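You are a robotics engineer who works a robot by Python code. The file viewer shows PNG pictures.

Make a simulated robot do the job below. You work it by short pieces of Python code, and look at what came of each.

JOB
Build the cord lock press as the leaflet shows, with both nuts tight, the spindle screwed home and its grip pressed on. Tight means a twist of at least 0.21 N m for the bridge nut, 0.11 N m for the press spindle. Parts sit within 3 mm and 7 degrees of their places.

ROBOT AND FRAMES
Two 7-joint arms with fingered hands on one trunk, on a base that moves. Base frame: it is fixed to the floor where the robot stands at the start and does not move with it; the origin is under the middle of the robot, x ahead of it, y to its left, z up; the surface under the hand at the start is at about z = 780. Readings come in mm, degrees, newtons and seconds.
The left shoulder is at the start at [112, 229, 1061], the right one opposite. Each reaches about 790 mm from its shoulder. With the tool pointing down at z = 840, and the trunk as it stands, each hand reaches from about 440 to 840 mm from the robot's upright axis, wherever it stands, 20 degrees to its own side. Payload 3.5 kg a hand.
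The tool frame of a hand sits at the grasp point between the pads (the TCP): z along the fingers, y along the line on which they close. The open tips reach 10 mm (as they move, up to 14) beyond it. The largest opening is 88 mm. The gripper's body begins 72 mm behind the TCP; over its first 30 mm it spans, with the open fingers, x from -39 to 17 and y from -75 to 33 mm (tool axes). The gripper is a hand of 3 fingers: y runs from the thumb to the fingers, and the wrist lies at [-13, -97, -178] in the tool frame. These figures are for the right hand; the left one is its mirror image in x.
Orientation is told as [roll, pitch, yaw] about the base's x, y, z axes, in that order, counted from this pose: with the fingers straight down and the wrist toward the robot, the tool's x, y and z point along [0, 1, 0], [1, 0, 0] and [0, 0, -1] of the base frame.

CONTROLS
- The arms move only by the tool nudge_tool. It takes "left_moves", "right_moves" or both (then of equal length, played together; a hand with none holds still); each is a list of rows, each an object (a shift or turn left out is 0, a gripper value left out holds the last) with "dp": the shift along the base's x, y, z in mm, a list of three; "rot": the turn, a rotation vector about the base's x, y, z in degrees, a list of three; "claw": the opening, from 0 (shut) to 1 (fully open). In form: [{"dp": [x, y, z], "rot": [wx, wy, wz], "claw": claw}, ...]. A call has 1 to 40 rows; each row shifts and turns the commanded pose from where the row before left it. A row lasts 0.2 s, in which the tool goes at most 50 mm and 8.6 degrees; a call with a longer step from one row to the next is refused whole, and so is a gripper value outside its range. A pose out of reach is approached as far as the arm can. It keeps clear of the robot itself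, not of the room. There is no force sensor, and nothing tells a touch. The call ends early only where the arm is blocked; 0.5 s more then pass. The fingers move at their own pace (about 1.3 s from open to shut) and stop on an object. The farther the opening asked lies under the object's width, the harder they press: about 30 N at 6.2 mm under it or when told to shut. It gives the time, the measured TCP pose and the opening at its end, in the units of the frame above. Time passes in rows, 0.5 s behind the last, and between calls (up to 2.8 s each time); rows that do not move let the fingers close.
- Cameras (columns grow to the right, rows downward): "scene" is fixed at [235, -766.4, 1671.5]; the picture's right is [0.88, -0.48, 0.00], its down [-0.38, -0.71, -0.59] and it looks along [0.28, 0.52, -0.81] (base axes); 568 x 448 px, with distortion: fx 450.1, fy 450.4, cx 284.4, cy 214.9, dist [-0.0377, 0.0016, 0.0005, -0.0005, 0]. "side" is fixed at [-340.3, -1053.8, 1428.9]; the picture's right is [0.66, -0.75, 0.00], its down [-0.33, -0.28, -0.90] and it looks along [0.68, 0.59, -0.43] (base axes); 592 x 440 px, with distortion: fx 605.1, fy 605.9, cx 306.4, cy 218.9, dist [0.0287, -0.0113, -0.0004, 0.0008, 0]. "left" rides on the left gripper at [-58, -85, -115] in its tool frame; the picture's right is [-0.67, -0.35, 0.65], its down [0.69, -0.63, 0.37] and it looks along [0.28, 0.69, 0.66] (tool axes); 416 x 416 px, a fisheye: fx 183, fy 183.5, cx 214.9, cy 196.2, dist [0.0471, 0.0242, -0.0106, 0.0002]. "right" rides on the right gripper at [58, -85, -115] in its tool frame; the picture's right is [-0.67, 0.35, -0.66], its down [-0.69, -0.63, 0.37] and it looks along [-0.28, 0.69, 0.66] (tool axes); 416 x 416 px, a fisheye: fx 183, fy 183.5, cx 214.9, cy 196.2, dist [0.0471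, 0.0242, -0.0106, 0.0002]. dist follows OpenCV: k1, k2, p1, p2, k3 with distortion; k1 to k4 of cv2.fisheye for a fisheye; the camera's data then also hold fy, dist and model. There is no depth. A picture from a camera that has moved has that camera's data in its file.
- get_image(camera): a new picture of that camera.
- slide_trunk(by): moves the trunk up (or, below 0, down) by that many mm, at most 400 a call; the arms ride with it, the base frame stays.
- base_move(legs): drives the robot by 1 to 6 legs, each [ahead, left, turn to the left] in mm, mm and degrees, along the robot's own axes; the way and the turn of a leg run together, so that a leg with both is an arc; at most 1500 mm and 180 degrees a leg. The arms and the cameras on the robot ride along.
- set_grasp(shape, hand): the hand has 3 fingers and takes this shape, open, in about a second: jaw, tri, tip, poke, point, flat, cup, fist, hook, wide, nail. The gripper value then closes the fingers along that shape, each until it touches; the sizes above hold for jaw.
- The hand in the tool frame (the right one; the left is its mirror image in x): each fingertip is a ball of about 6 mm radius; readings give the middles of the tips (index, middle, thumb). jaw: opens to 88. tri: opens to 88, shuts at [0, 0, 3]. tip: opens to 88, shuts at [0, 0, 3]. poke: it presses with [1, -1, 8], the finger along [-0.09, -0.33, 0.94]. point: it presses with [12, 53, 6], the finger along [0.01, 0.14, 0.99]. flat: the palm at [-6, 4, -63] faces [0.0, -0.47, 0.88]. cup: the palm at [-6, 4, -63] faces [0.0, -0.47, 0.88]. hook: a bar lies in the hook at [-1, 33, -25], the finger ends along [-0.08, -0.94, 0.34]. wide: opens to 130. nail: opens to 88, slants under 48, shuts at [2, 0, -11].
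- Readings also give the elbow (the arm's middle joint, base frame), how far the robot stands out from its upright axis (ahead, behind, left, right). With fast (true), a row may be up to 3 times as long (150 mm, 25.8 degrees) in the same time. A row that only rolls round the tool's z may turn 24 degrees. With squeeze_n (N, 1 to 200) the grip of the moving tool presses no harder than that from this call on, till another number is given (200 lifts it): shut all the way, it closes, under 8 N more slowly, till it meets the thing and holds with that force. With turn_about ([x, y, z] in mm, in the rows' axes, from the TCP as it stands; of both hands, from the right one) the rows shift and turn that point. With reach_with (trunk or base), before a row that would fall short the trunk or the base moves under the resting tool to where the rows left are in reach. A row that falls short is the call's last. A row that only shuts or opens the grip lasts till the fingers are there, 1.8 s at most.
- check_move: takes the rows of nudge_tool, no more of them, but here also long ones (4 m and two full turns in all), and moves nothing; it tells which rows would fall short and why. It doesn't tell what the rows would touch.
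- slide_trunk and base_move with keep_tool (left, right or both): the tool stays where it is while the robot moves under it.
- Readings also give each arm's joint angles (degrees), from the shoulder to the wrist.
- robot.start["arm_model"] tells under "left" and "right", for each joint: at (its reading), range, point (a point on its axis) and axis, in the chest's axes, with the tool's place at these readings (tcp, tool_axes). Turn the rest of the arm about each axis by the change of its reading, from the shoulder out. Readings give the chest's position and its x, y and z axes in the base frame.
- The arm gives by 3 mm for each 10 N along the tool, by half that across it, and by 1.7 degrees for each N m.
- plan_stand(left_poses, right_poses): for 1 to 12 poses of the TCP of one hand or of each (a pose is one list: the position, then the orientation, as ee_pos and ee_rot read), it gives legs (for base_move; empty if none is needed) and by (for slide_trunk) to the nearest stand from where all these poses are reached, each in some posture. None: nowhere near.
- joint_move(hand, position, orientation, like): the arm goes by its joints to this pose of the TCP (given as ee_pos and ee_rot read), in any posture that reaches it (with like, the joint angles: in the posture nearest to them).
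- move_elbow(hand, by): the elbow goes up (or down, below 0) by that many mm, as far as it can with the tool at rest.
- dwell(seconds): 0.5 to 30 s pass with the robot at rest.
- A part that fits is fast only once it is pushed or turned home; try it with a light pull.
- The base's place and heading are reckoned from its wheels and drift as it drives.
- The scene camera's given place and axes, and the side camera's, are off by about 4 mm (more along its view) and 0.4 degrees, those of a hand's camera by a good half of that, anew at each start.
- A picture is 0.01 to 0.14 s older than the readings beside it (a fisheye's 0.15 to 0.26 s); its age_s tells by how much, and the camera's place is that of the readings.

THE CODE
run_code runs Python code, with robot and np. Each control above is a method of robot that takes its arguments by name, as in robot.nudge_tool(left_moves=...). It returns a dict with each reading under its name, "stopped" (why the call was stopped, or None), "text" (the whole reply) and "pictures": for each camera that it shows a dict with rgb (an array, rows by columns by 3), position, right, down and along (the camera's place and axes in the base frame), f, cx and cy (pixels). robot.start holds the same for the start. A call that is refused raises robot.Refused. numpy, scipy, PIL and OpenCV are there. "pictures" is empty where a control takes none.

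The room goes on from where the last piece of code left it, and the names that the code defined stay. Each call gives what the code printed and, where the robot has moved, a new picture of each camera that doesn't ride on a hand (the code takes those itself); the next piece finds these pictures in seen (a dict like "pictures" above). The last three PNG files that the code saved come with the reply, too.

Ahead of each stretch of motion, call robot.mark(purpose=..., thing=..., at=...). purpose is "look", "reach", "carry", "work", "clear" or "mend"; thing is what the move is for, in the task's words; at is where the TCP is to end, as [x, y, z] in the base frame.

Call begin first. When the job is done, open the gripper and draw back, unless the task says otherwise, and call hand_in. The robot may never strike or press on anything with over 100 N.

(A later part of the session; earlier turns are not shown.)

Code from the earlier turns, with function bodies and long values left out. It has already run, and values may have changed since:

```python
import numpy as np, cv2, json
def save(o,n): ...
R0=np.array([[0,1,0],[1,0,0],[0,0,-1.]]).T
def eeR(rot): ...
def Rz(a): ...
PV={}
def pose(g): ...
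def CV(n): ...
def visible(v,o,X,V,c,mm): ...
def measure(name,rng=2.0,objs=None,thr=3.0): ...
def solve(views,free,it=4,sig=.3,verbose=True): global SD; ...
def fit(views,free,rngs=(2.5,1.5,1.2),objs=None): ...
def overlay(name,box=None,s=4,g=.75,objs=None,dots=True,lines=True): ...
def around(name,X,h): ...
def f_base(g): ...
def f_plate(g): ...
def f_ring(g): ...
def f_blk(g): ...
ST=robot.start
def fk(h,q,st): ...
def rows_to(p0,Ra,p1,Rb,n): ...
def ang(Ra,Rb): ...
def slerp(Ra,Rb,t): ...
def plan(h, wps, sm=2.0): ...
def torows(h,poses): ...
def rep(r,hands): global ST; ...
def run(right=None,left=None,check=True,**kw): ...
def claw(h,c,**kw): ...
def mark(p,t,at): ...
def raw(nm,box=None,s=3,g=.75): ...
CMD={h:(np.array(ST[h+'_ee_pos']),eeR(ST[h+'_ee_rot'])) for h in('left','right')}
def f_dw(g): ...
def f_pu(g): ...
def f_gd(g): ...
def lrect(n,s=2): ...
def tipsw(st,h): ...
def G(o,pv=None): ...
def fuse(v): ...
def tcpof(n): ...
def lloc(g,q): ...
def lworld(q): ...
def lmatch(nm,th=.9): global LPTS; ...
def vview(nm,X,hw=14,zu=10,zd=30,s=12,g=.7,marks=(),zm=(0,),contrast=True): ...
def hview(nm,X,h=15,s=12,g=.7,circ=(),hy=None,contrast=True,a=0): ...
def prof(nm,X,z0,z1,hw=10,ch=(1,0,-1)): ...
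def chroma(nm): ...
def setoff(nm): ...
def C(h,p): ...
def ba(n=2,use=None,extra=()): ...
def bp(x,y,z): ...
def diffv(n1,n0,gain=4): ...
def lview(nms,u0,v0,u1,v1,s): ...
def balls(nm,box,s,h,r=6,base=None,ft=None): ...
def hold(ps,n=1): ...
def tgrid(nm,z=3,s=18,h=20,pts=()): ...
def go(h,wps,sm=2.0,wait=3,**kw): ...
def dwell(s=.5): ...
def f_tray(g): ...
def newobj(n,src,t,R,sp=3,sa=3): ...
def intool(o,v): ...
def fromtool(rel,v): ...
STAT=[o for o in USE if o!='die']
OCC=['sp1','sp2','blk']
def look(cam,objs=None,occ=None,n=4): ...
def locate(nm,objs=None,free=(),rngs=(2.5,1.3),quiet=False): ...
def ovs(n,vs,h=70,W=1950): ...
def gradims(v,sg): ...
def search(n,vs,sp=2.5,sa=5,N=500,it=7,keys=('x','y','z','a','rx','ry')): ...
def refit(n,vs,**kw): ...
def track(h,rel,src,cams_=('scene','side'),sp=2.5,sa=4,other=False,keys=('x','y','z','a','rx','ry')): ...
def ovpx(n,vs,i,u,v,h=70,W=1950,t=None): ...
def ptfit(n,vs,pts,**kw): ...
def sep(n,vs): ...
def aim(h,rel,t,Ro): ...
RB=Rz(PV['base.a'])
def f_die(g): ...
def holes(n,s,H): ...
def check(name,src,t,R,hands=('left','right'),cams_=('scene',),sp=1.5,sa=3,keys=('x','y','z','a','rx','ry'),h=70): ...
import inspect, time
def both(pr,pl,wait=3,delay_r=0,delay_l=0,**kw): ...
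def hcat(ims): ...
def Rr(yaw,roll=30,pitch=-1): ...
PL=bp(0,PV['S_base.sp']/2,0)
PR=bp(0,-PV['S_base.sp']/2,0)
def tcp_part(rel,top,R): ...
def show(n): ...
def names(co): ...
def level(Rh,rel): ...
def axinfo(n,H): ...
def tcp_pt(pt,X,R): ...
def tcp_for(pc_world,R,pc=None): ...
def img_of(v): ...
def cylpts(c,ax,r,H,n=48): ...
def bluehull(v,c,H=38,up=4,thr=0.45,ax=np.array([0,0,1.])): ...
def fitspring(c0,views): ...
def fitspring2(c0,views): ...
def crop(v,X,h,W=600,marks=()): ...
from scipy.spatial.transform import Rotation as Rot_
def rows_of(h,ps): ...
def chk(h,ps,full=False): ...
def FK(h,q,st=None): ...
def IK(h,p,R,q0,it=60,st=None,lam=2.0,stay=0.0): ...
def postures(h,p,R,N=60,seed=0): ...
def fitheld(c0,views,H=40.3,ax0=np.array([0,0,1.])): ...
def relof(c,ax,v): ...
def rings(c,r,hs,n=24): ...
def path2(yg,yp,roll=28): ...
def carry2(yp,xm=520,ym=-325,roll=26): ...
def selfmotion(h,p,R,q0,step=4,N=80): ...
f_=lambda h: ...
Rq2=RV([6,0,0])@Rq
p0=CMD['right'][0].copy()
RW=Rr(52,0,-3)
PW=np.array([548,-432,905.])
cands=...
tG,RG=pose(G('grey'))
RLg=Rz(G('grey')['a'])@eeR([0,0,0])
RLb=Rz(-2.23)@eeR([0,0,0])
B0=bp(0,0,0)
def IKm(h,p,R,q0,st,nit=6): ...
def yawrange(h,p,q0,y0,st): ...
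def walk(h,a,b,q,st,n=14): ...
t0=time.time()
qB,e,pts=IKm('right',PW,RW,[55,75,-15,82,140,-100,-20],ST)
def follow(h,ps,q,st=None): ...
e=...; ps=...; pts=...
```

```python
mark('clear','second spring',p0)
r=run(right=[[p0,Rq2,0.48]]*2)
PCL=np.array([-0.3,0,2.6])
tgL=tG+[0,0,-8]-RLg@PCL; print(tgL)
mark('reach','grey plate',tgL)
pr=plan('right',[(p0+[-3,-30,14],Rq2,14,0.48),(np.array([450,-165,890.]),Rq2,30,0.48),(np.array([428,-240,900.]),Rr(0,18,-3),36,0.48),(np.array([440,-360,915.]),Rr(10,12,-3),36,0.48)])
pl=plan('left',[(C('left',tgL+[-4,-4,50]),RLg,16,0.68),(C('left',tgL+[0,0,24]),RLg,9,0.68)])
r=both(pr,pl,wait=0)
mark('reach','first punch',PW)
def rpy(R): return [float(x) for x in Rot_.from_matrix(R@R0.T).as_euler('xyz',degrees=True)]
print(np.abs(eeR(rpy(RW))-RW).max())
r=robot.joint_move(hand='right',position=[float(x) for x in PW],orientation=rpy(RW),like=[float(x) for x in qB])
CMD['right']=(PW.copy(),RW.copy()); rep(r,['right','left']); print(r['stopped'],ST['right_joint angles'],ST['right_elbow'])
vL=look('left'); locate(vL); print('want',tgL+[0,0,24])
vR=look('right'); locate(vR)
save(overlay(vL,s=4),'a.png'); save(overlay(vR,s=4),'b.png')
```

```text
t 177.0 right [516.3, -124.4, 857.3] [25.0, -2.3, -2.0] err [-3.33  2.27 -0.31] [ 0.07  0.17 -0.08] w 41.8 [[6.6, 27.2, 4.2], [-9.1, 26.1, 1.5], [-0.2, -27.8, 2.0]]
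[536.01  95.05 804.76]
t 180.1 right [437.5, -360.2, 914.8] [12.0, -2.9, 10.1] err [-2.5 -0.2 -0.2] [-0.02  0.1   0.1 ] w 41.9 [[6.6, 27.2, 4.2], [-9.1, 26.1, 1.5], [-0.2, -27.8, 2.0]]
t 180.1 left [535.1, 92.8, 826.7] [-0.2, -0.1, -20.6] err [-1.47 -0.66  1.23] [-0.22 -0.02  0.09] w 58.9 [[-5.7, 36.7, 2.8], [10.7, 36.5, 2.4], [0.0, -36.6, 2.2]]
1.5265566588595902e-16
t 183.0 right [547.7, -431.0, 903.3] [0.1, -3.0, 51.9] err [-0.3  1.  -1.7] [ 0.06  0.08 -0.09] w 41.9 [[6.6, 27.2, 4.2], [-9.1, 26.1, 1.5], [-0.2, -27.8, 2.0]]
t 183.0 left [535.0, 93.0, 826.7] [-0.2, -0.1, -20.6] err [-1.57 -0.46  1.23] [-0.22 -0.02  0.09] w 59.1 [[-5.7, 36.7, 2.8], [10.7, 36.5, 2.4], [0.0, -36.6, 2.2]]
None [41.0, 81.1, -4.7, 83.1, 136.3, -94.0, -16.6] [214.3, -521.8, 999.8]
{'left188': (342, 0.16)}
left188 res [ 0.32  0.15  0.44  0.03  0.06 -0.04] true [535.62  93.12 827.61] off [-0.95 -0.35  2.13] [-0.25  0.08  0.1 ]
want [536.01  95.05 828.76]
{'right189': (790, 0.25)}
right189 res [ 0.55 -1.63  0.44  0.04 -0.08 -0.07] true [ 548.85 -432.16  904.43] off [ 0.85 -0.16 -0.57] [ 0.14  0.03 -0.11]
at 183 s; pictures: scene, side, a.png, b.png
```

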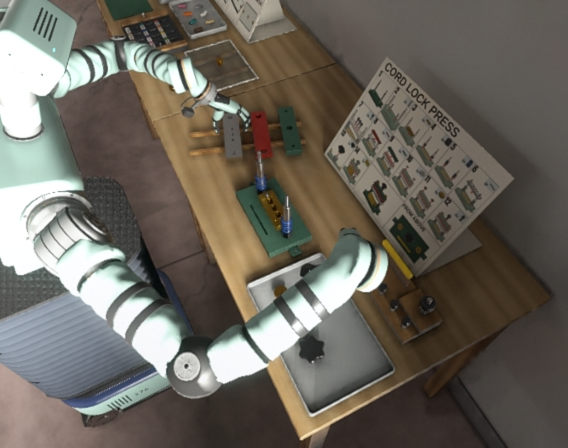

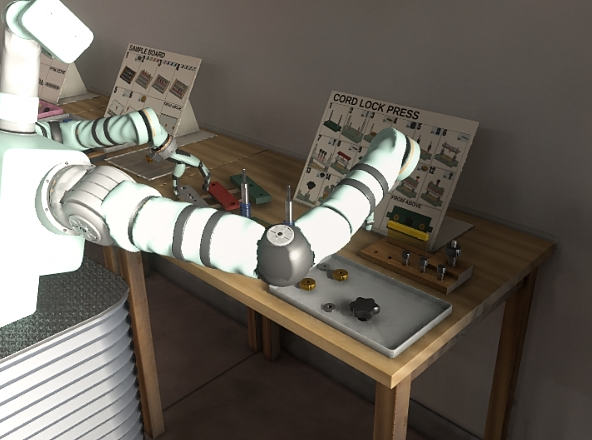

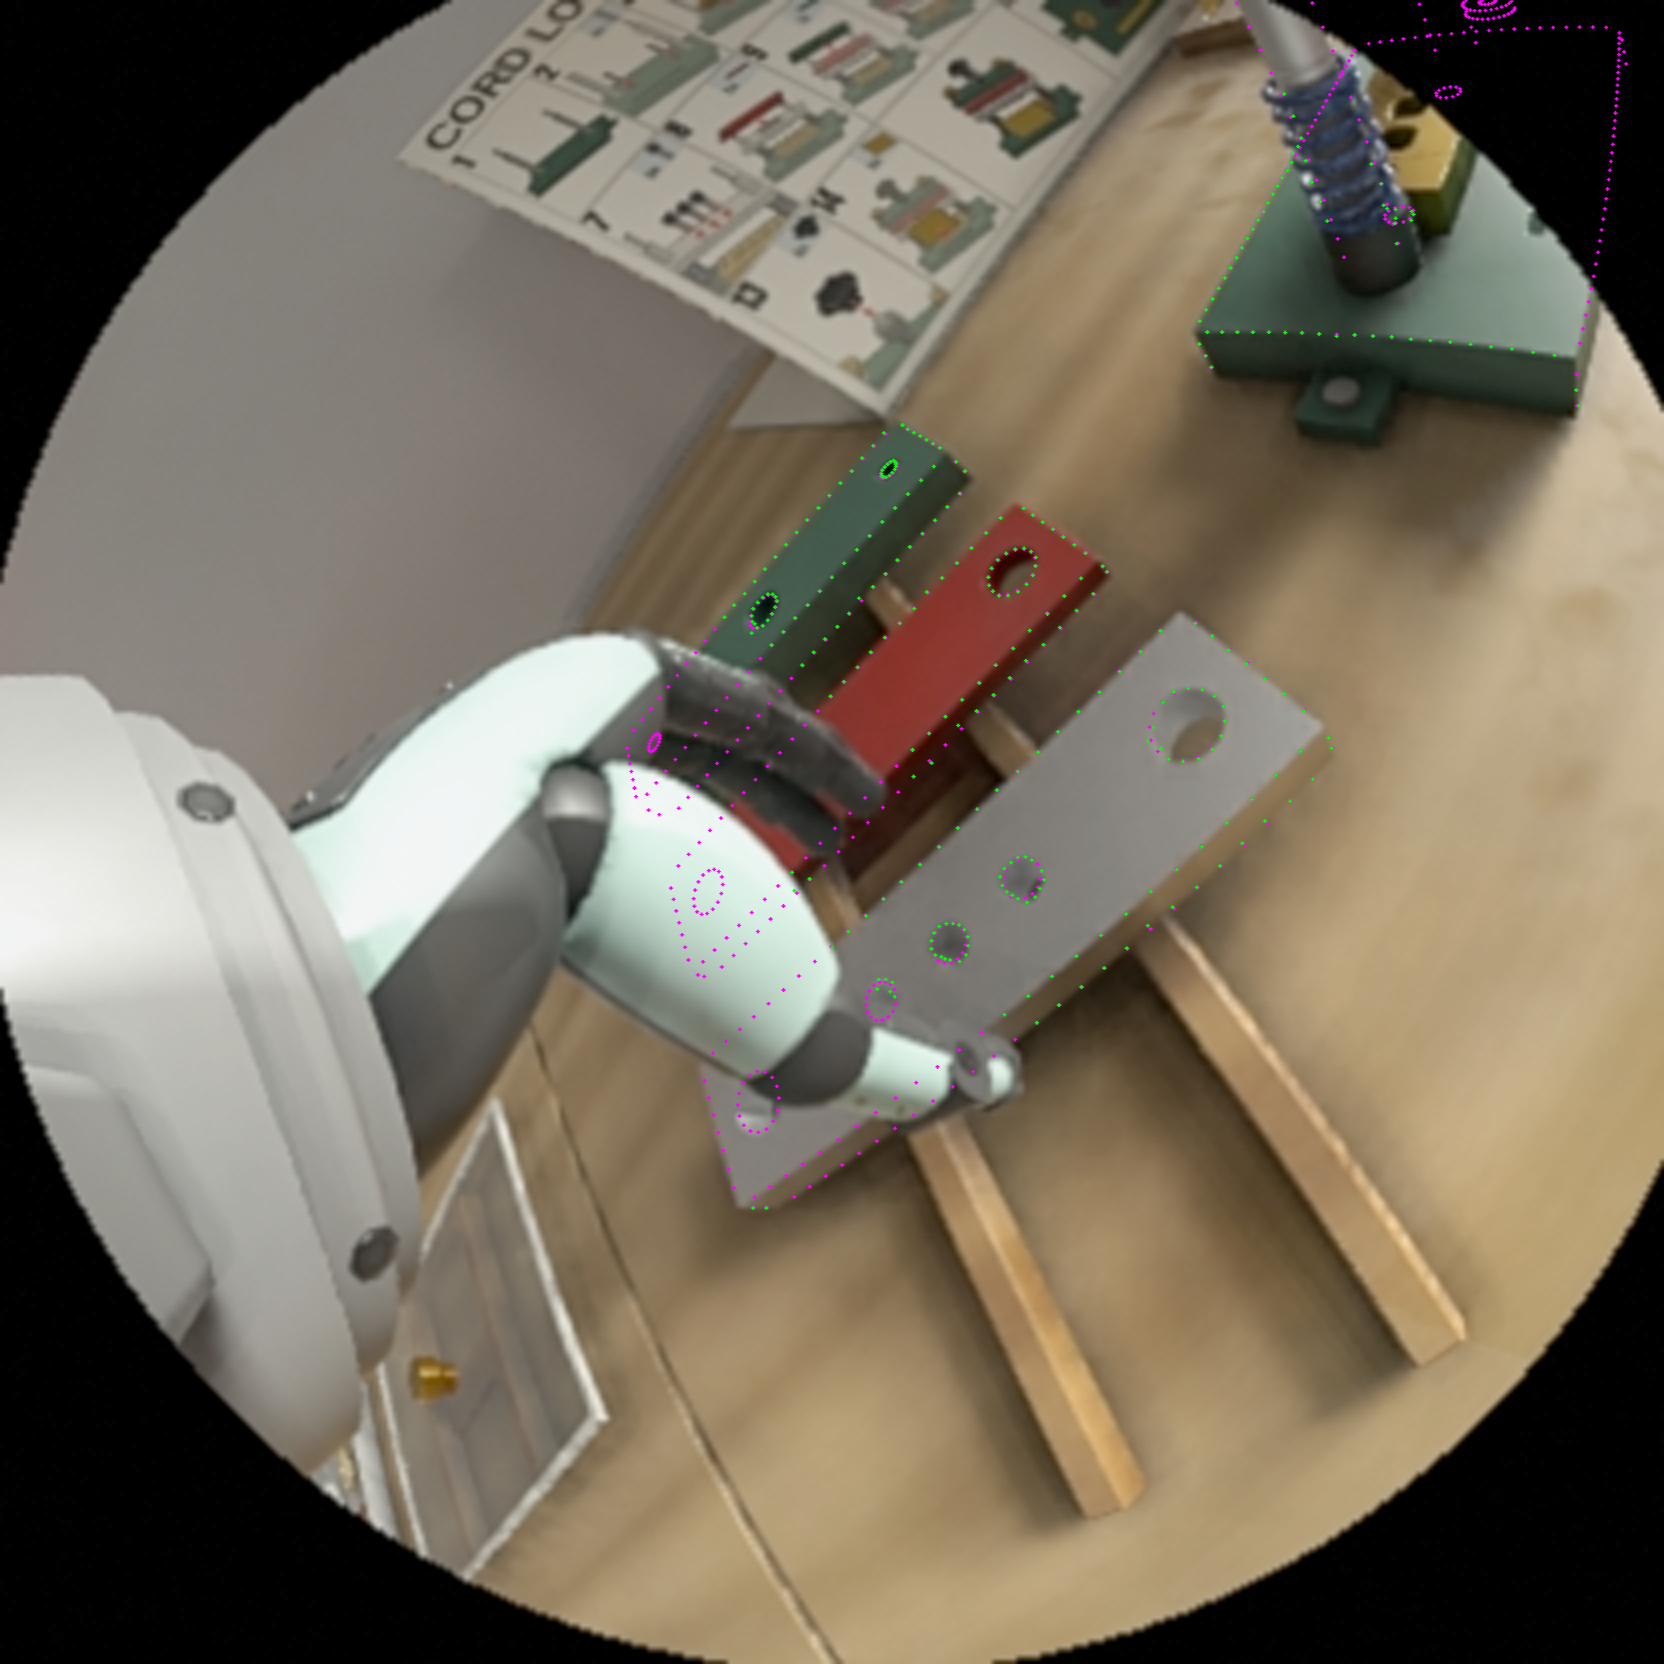

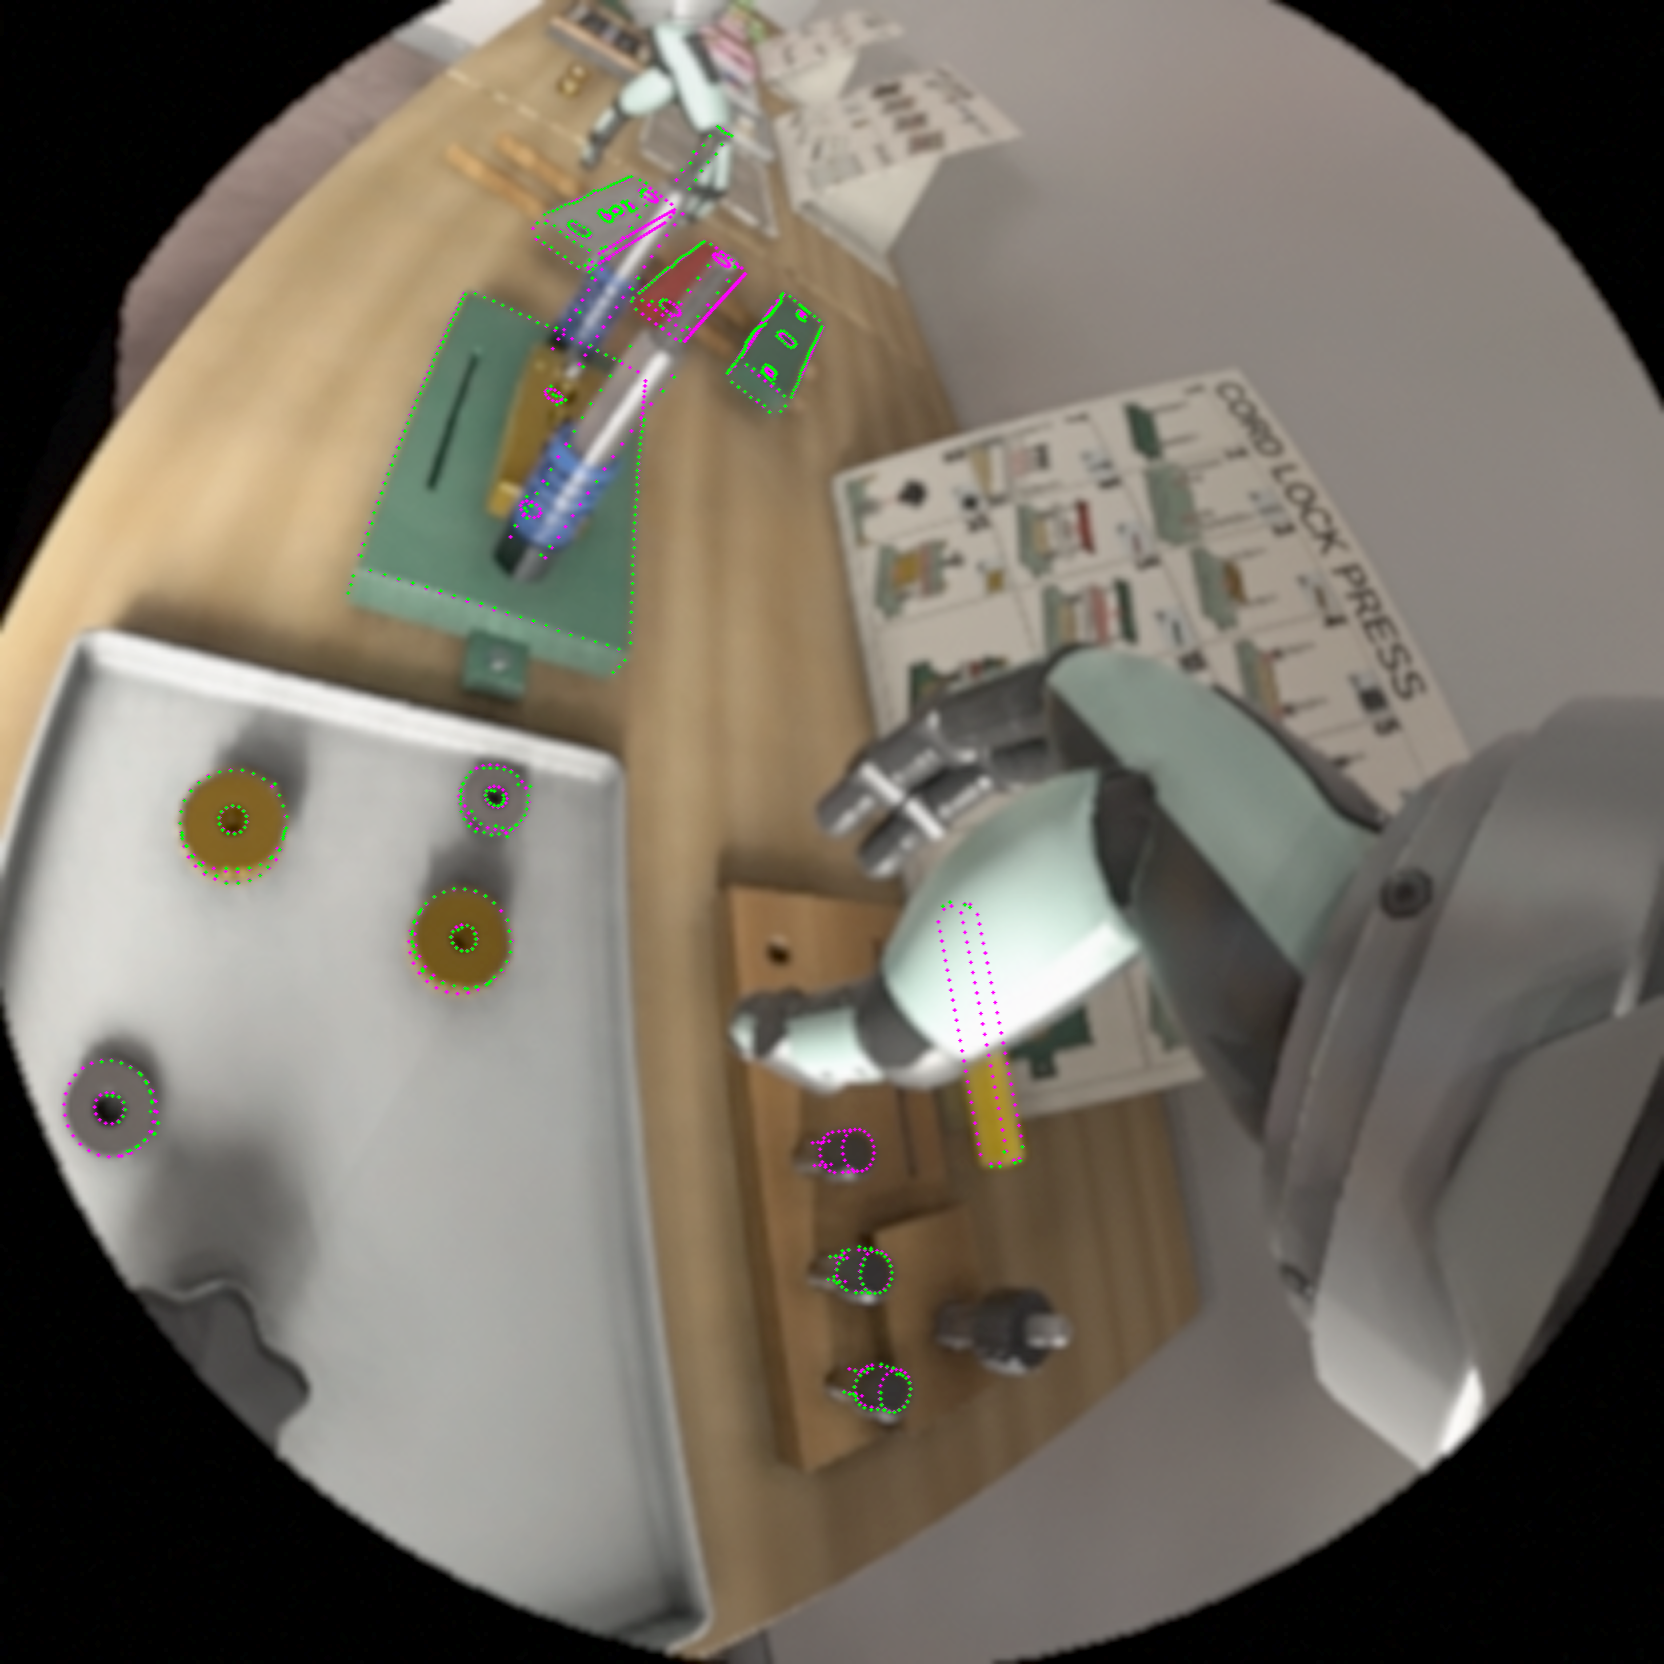

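```python
for nm,P_,h in(('sl1',PL,20),('sl2',PR,20),('sp1',PR,60),('sp2',PL,60)):
    PV[nm+'.x'],PV[nm+'.y'],PV[nm+'.z']=P_+[0,0,h]
    if nm not in OCC: OCC.append(nm)
OCC.append('dieP')
vL=look('left'); locate(vL)
tG,RG=pose(G('grey')); tgL=tG+[0,0,-8]-RLg@PCL
r=go('left',[(C('left',tgL)-[0,-0.3,0.6],RLg,6,0.68)],sm=1)
vL=look('left'); locate(vL); print('want',tgL); print(intool('grey',vL)[0],ST['left_joint angles'])
p0=CMD['left'][0].copy()
wG=[(p0+[0,0,12],RLg,6),(p0+[-2,-4,60],RLg,20),(np.array([520,-40,975.]),Rz(-8)@eeR([0,0,0]),34),(C('left',B0+[0,15,172]),RLb,30),(C('left',B0+[0,0,161]),RLb,9)]
ps=plan('left',wG+[(B0+[0,0,67],RLb,20)]); print(len(ps),chk('left',ps))
for p in ps: print(np.round(p[0]),end='')
save(overlay(vL,box=(150,100,380,330),s=6),'a.png')
```

```text
{'left190': (319, 0.15)}
left190 res [ 0.32  0.16  0.46  0.04  0.05 -0.04] true [535.61  93.12 827.63] off [-0.96 -0.34  2.16] [-0.24  0.08  0.1 ]
t 184.7 left [537.1, 95.6, 803.2] [-0.2, -0.1, -20.6] err [ 0.13 -0.1   1.19] [-0.22 -0.02  0.09] w 59.1 [[-5.7, 36.7, 2.8], [10.7, 36.5, 2.4], [0.0, -36.6, 2.2]]
{'left191': (306, 0.14)}
left191 res [-0.08  0.55  1.13  0.01  0.08 -0.01] true [536.71  96.22 804.54] off [-0.26  0.52  2.53] [-0.24  0.07  0.11]
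want [536.01  95.05 804.76]
[-1.66 -0.25 -5.62] [66.5, 50.9, -48.0, 118.7, 72.1, -95.4, 81.3]
23 every row is in reach
[537.  96. 804.][537.  96. 808.][537.  95. 818.][536.  94. 833.][535.  90. 853.][533.  76. 874.][531.  53. 896.][528.  27. 917.][525.   2. 939.][522. -24. 960.][520. -51. 972.][519. -80. 975.][ 518. -110.  974.][ 517. -140.  974.][ 516. -166.  973.][ 516. -182.  969.][ 516. -189.  962.][ 516. -192.  949.][ 516. -193.  930.][ 516. -193.  910.][ 516. -192.  891.][ 516. -192.  876.][ 516. -192.  871.]
at 185 s; pictures: scene, side, a.png
```

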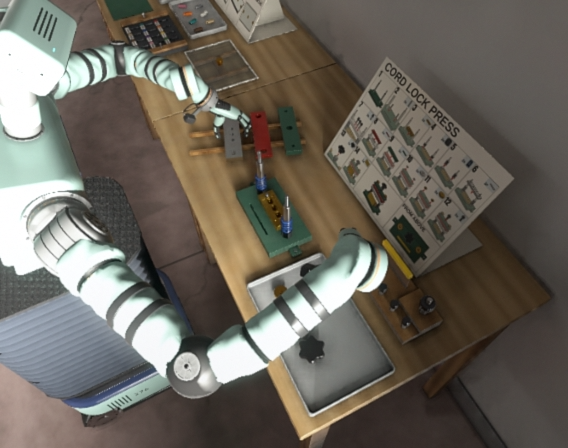

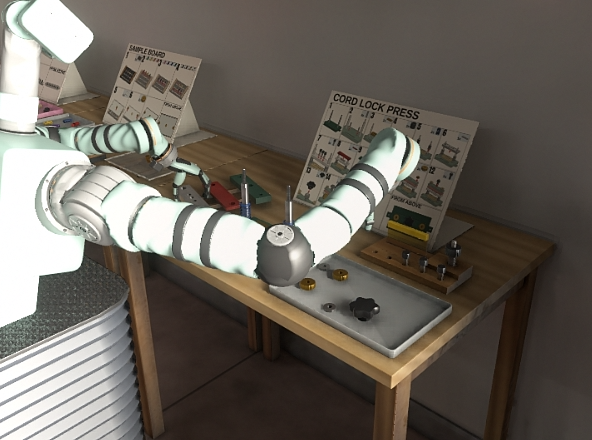

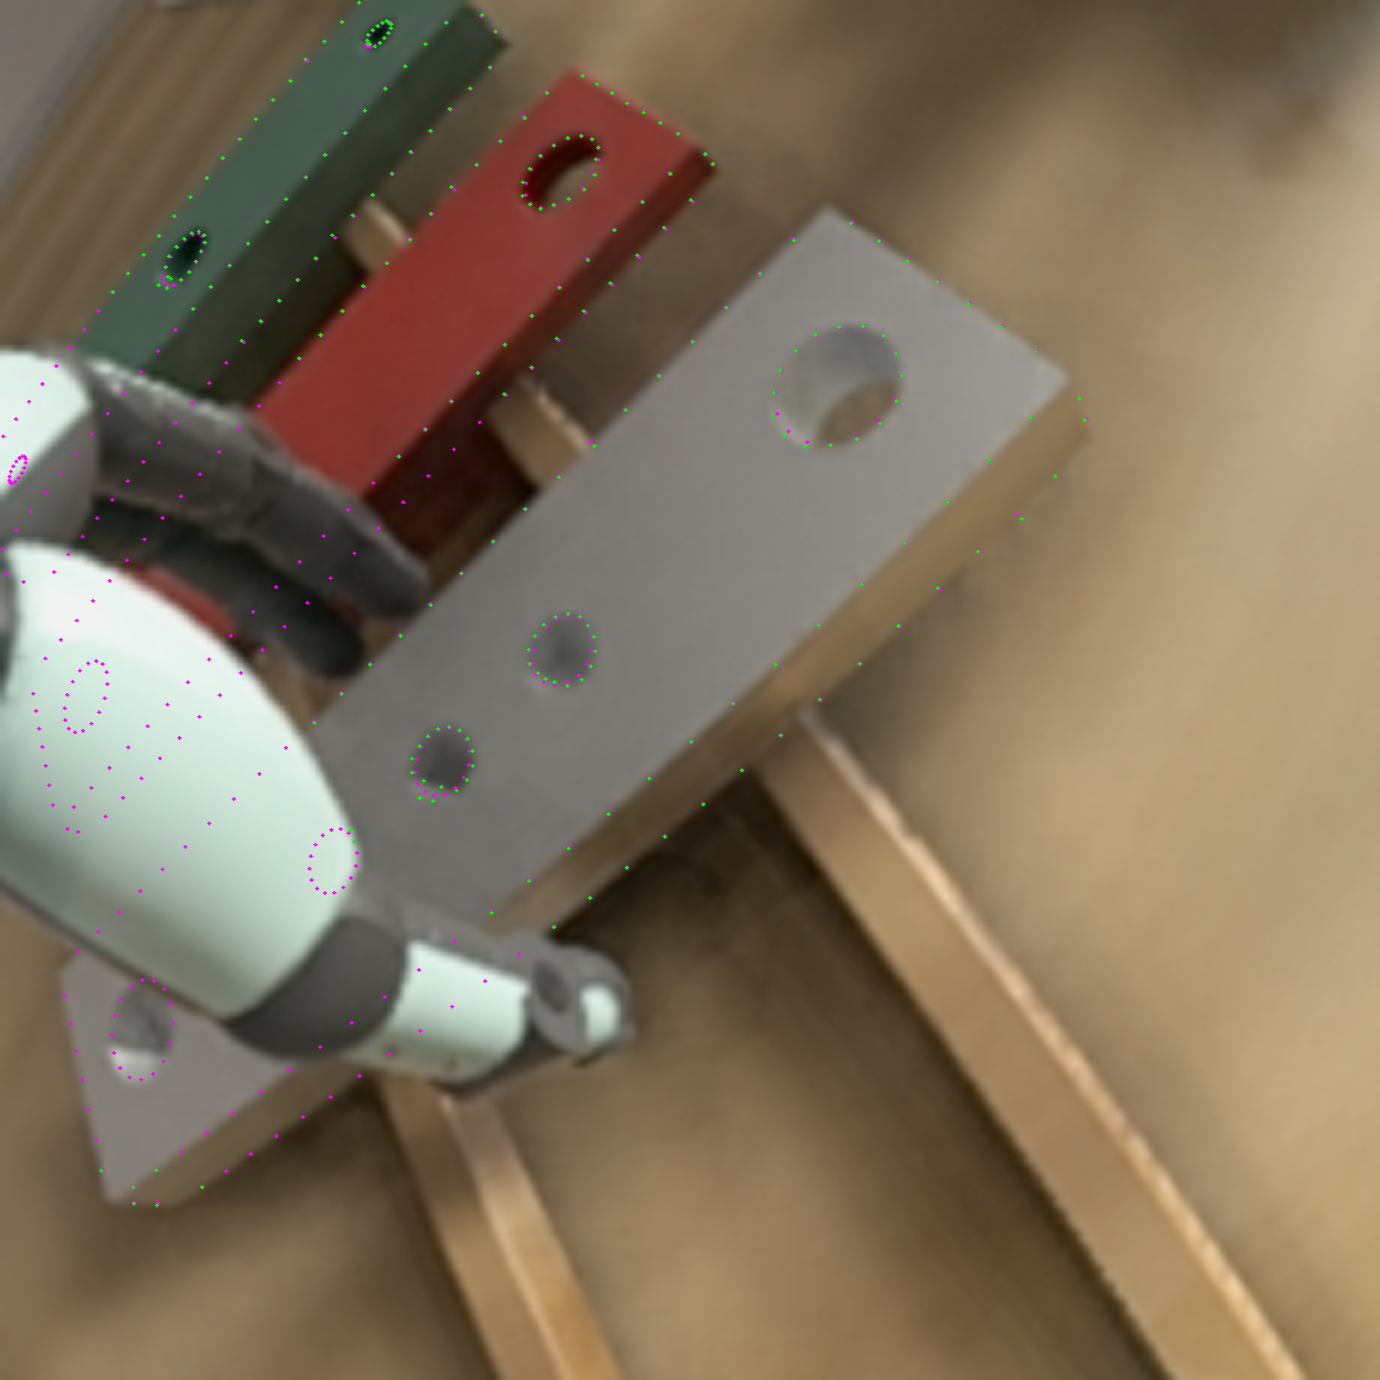

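```python
p=p0+RLg@np.array([-0.7,0,0])
r=run(left=[[p,RLg,0.56],[p,RLg,0.2],[p,RLg,0.2]],squeeze_n=16)
vL=look('left'); locate(vL,free=['grey.x','grey.y','grey.a']); show('grey'); relG=intool('grey',vL); print(relG[0])
STAT.remove('grey')
tips=np.array(ST['left_fingertips']); d=tips[0][1]-tips[2][1]; assert 46<d<56
mark('carry','grey plate onto the posts',B0+[0,0,68])
r=go('left',[(p+[0,0,12],RLg,6),(p+[-2,-3,60],RLg,20),(np.array([524,10,978.]),Rz(-10)@eeR([0,0,0]),32),(C('left',B0+[0,20,176]),RLb,30),(C('left',B0+[0,0,163]),RLb,9)])
n_,vs_,rel=track('left',relG,'grey',cams_=('scene','side'),other=True)
holes(n_,69.8,14)
save(ovs(n_,vs_,h=110),'a.png')
```

```text
t 186.3 left [534.8, 95.5, 804.3] [-0.2, -0.1, -20.6] err [-1.92  0.46  2.29] [-0.22 -0.02  0.09] w 37.7 [[-5.2, 25.0, 2.7], [9.9, 24.4, 2.3], [-0.6, -26.5, 3.7]]
{'left192': (256, 0.14)}
left192 res [ 0.23 -0.02  1.32 -0.05  0.08  0.01] true [534.97  95.79 805.13] off [-1.75  0.75  3.13] [-0.25  0.08  0.12]
grey {'x': 536.26, 'y': 94.73, 'z': 810.16, 'a': -20.21}
[-0.56  1.58 -5.03]
t 191.6 left [514.8, -193.1, 965.0] [0.2, -0.1, -2.4] err [-2.54  0.02  1.25] [ 0.2  -0.11 -0.17] w 36.1 [[-4.6, 23.9, 3.0], [9.1, 24.8, 3.1], [0.4, -25.8, 2.7]]
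{'left193': (394, 0.22)}
left193 res [ 1.51  0.43 -0.38 -0.11 -0.01 -0.07] true [ 516.35 -192.33  964.59] off [-0.99  0.79  0.84] [-0.04 -0.19 -0.2 ]
{'right196': (574, 0.26)}
right196 res [ 0.58 -0.89  0.47  0.08 -0.07 -0.08] true [ 548.83 -431.47  904.56] off [ 0.83  0.53 -0.44] [ 0.19  0.03 -0.12]
{'left193': (95, 0.25), 'scene194': (117, 0.31), 'side195': (127, 0.15), 'right196': (135, 0.38)}
grey_193 {'x': 515.78, 'y': -193.19, 'z': 969.64, 'a': -2.36, 'rx': 1.24, 'ry': 0.58}
in tool [-0.88 -0.52 -5.05] [ 0.76  1.27 -0.07] {'left193': 95, 'scene194': 117, 'side195': 127, 'right196': 135}
holes [  0.24  -0.52 153.28] [ -0.09  -0.49 150.25] yaw -0.13
at 192 s; pictures: scene, side, a.png
```

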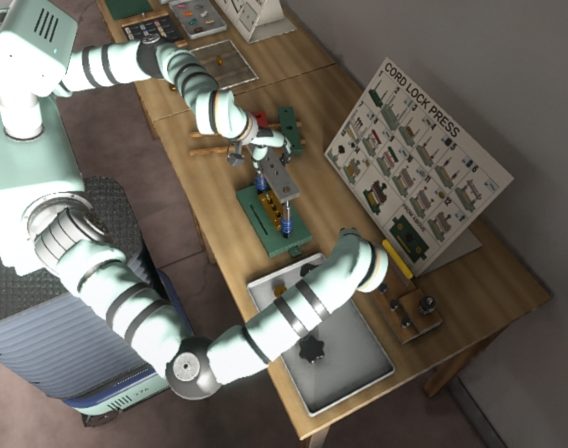

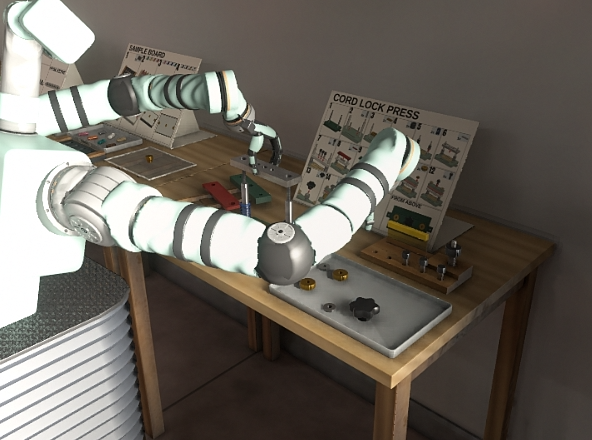

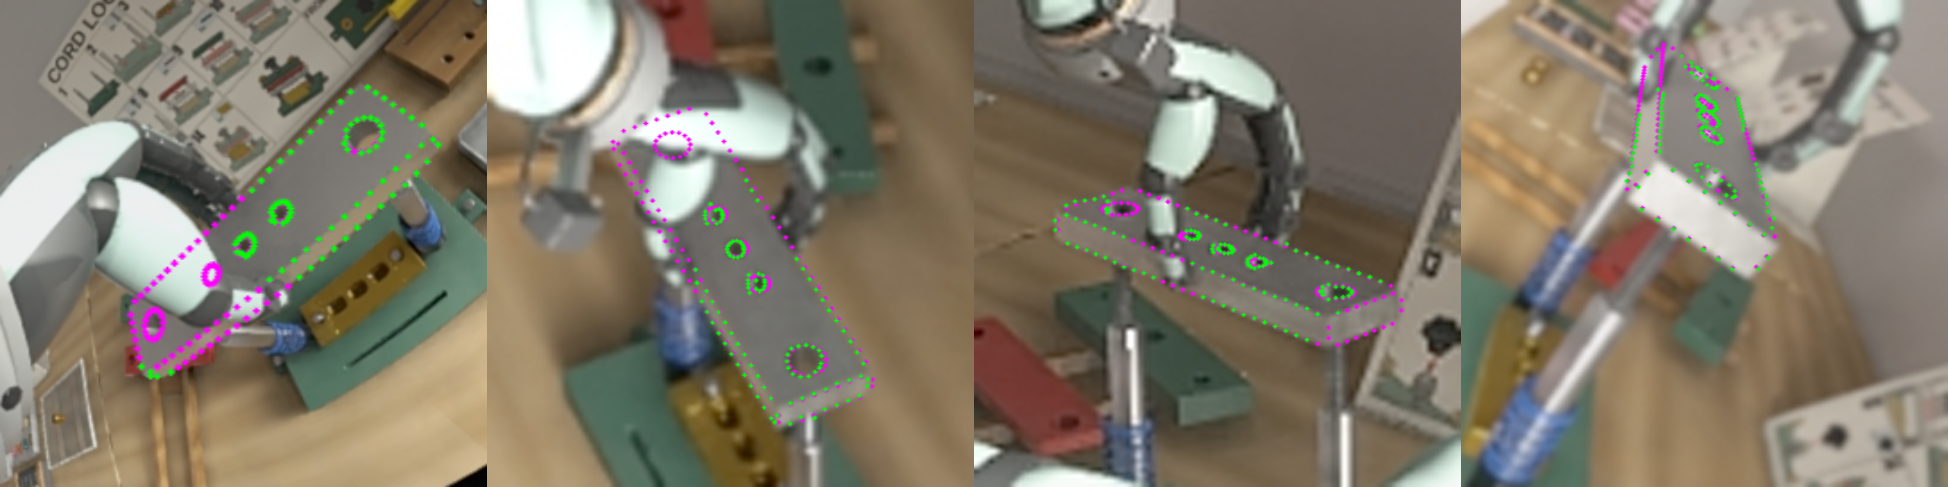

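```python
relG=rel
pc,Rc=aim('left',relG,B0+[0,0,108+14+4],RB)
r=go('left',[(pc,Rc,8)],sm=1.2)
n_,vs_,rel=track('left',relG,'grey',cams_=('scene','side'),other=True)
holes(n_,69.8,14)
save(ovs(n_,vs_,h=110),'a.png')
```

```text
t 193.7 left [516.1, -191.6, 924.7] [-1.0, -0.4, -2.3] err [-1.1   0.81  0.73] [ 0.25  0.17 -0.21] w 36.1 [[-4.6, 23.9, 3.0], [9.1, 24.8, 3.1], [0.4, -25.8, 2.7]]
{'left197': (397, 0.17)}
left197 res [ 0.6   0.8  -0.01 -0.06 -0.05 -0.04] true [ 517.14 -190.91  925.37] off [-0.06  1.5   1.4 ] [ 0.09  0.09 -0.26]
{'right200': (519, 0.24)}
right200 res [ 0.7  -0.87  0.45  0.07 -0.05 -0.08] true [ 548.9  -431.44  904.6 ] off [ 0.9   0.56 -0.4 ] [ 0.18  0.05 -0.12]
{'left197': (92, 0.3), 'scene198': (112, 0.19), 'side199': (88, 0.15), 'right200': (132, 0.36)}
grey_197 {'x': 516.65, 'y': -191.77, 'z': 930.39, 'a': -2.23, 'rx': 0.17, 'ry': 0.3}
in tool [-0.98 -0.41 -5.  ] [ 0.79  1.32 -0.13] {'left197': 92, 'scene198': 112, 'side199': 88, 'right200': 132}
holes [  0.96   0.68 112.72] [  0.97   0.68 112.31] yaw 0.0
at 194 s; pictures: scene, side, a.png
```

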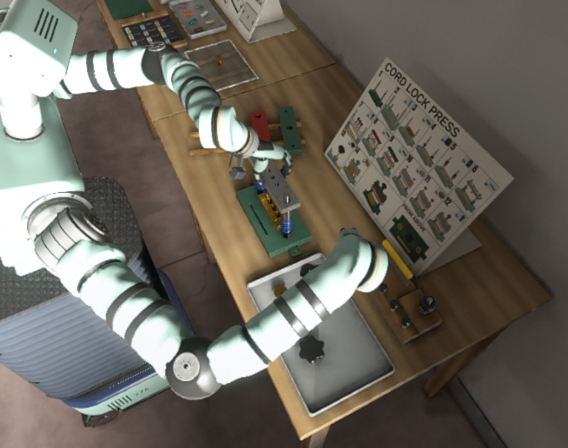

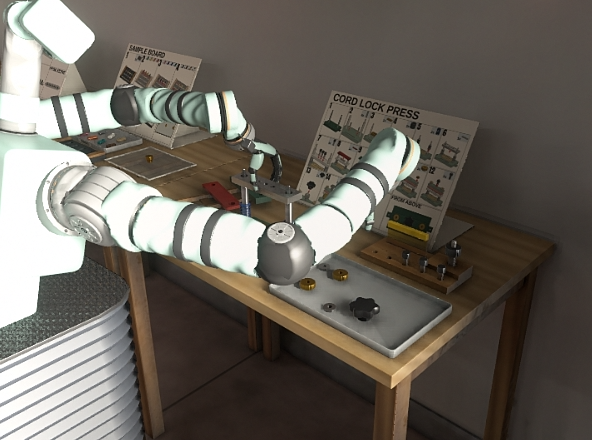

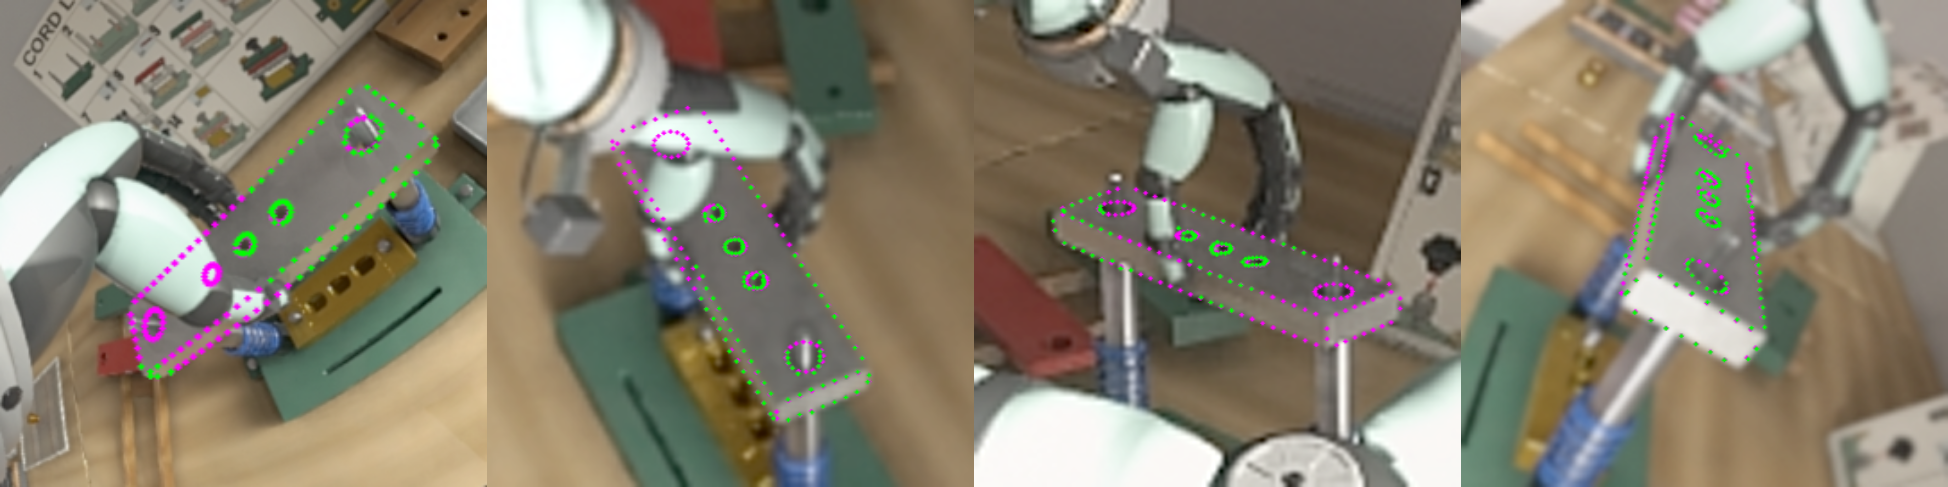

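```python
relG=rel
p0,Rc=CMD['left']; q=p0+[-1.15,-0.75,0]
r=go('left',[(q+[0,0,-0.7],Rc,0.9),(q+[0,0,-11.5],Rc,2.5)],sm=0.8)
n_,vs_,rel=track('left',relG,'grey',cams_=('scene','side'),other=True)
holes(n_,69.8,14)
```

```text
t 195.8 left [514.6, -190.2, 914.1] [-1.1, -0.5, -2.4] err [-1.45  2.96  1.63] [ 0.14  0.07 -0.31] w 36.1 [[-4.6, 23.9, 3.0], [8.6, 24.9, 4.6], [0.4, -25.8, 2.7]]
{'left201': (392, 0.17)}
left201 res [ 0.45  0.51 -0.46 -0.02  0.    0.  ] true [ 515.39 -191.15  914.03] off [-0.65  2.01  1.55] [ 0.09  0.1  -0.29]
{'right204': (567, 0.25)}
right204 res [ 0.65 -0.96  0.55  0.08 -0.05 -0.07] true [ 548.85 -431.58  904.64] off [ 0.85  0.42 -0.36] [ 0.18  0.06 -0.11]
{'left201': (94, 0.25), 'scene202': (109, 0.16), 'side203': (84, 0.15), 'right204': (133, 0.35)}
grey_201 {'x': 515.02, 'y': -191.91, 'z': 918.93, 'a': -2.24, 'rx': 0.3, 'ry': 0.32}
in tool [-0.87 -0.3  -4.89] [ 0.79  1.45 -0.15] {'left201': 94, 'scene202': 109, 'side203': 84, 'right204': 133}
holes [ -0.66   0.51 101.42] [ -0.67   0.52 100.69] yaw -0.0
at 196 s; pictures: scene, side
```

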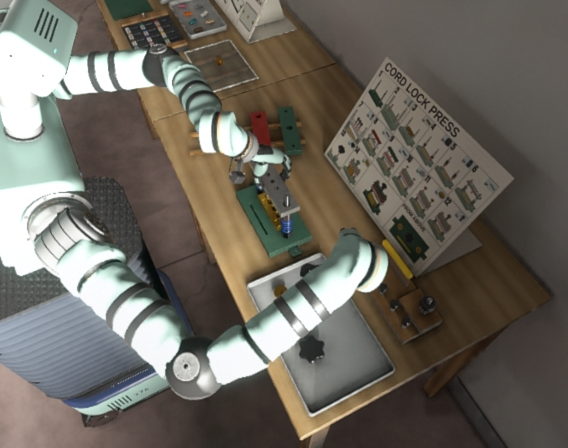

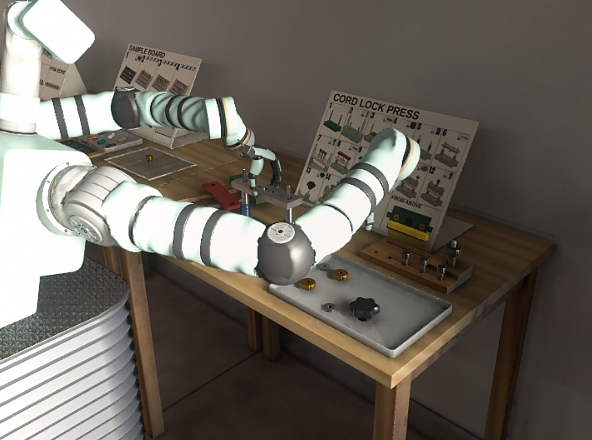

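```python
relG=rel
p0,Rc=CMD['left']; q=p0+[0.4,-0.3,0]
r=go('left',[(q+[0,0,-33],Rc,7),(q+[0,0,-40.8],Rc,3)],sm=1)
n_,vs_,rel=track('left',relG,'grey',cams_=('scene','side'),other=True)
holes(n_,69.8,14)
save(hcat([vview(vs_[3],PR+[0,0,60],hw=35,zu=30,zd=30,s=10,zm=(0,14)),vview(vs_[0],PR+[0,0,60],hw=35,zu=30,zd=30,s=10,zm=(0,14))]),'a.png')
```

```text
t 198.3 left [515.4, -192.7, 873.9] [-1.0, -0.5, -2.3] err [-1.05  0.76  2.23] [ 0.24  0.07 -0.21] w 36.1 [[-4.6, 23.9, 3.0], [8.6, 24.9, 4.6], [0.4, -25.8, 2.7]]
{'left205': (374, 0.18)}
left205 res [ 0.67  0.2   0.57  0.04 -0.03  0.01] true [ 515.78 -192.41  874.41] off [-0.67  1.05  2.73] [ 0.16  0.02 -0.18]
{'right208': (531, 0.25)}
right208 res [ 0.6  -0.89  0.49  0.07 -0.08 -0.09] true [ 548.69 -431.42  904.58] off [ 0.69  0.58 -0.42] [ 0.17  0.03 -0.13]
{'left205': (82, 0.18), 'scene206': (97, 0.22), 'side207': (30, 0.13), 'right208': (114, 0.34)}
grey_205 {'x': 515.46, 'y': -192.92, 'z': 879.35, 'a': -2.47, 'rx': 0.04, 'ry': 0.42}
in tool [-0.61 -0.25 -4.94] [0.98 1.12 0.19] {'left205': 82, 'scene206': 97, 'side207': 30, 'right208': 114}
holes [ 0.08 -0.54 61.52] [-0.5  -0.54 61.43] yaw -0.24
at 198 s; pictures: scene, side, a.png
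```

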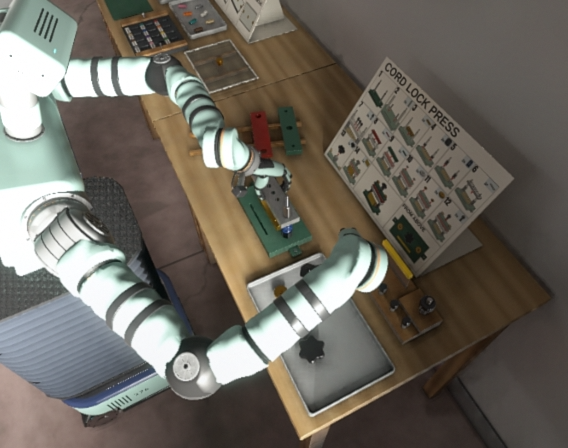

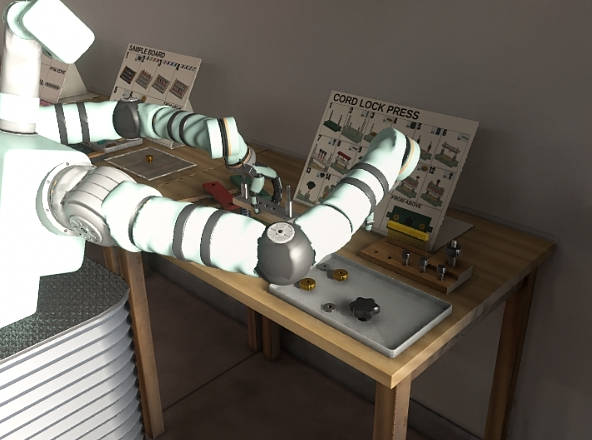

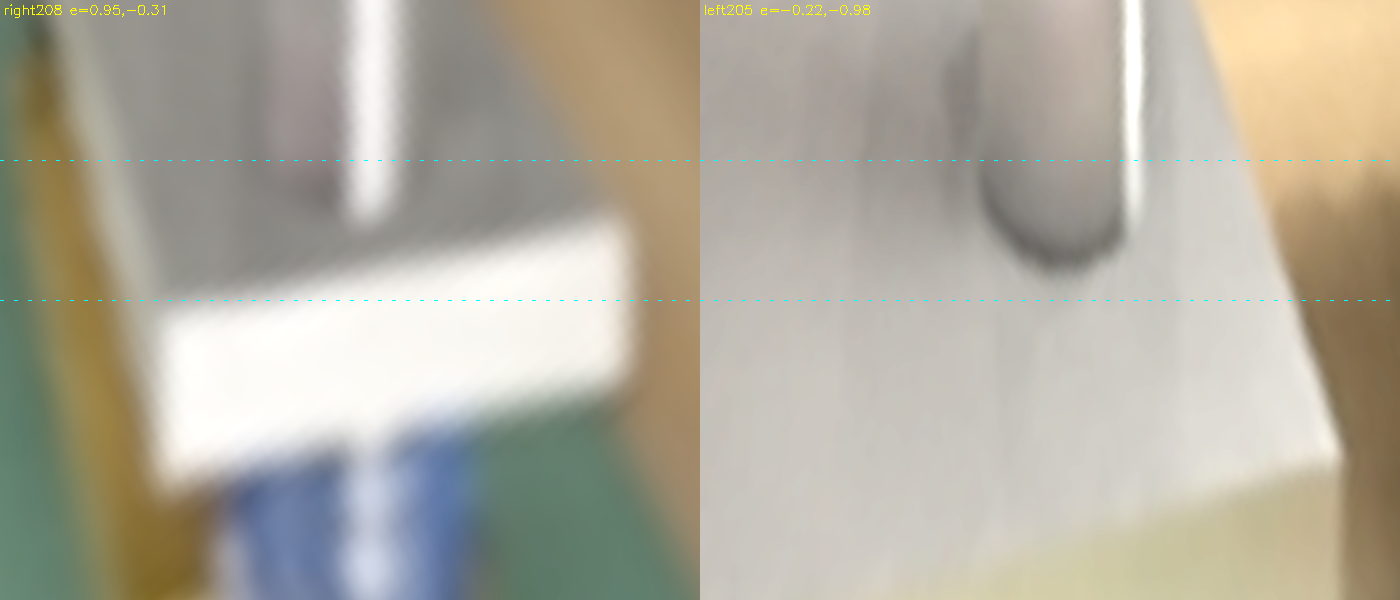

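```python
p0,Rc=CMD['left']; q=p0+[0,0,-1.0]
mark('clear','grey plate',q)
r=run(left=[[q,Rc,0.2],[q,Rc,0.68],[q,Rc,0.68]])
t_,R_=pose(G(n_))
res=check('greyP','grey',t_+[0,0,-1],R_)
print(type(res)); holes('greyP',69.8,14)
```

```text
t 199.8 left [514.2, -193.6, 871.9] [-1.1, -0.5, -2.4] err [-2.25 -0.14  1.23] [ 0.14  0.07 -0.31] w 61.4 [[-5.3, 36.0, 3.6], [8.6, 36.4, 4.2], [0.3, -36.6, 2.9]]
{'left209': (371, 0.18)}
left209 res [ 0.51  0.31  0.41  0.01 -0.05  0.02] true [ 515.16 -192.68  872.33] off [-1.29  0.78  1.65] [ 0.14  0.02 -0.21]
{'right210': (504, 0.25)}
right210 res [ 0.53 -0.88  0.6   0.06 -0.07 -0.08] true [ 548.63 -431.46  904.74] off [ 0.63  0.54 -0.26] [ 0.16  0.03 -0.12]
{'left209': (87, 0.2), 'right210': (130, 0.29), 'scene211': (102, 0.26)}
greyP {'x': 515.7, 'y': -192.92, 'z': 878.78, 'a': -2.58, 'rx': -0.04, 'ry': 0.52}
in tool [-0.34  0.61 -6.44] [1.07 1.06 0.28] {'left209': 87, 'right210': 130, 'scene211': 102}
in base frame [ 0.13 -0.55 74.9 ]
<class 'list'>
holes [ 0.43 -0.56 60.86] [-0.43 -0.56 60.95] yaw -0.35
at 200 s; pictures: scene, side, a.png
```

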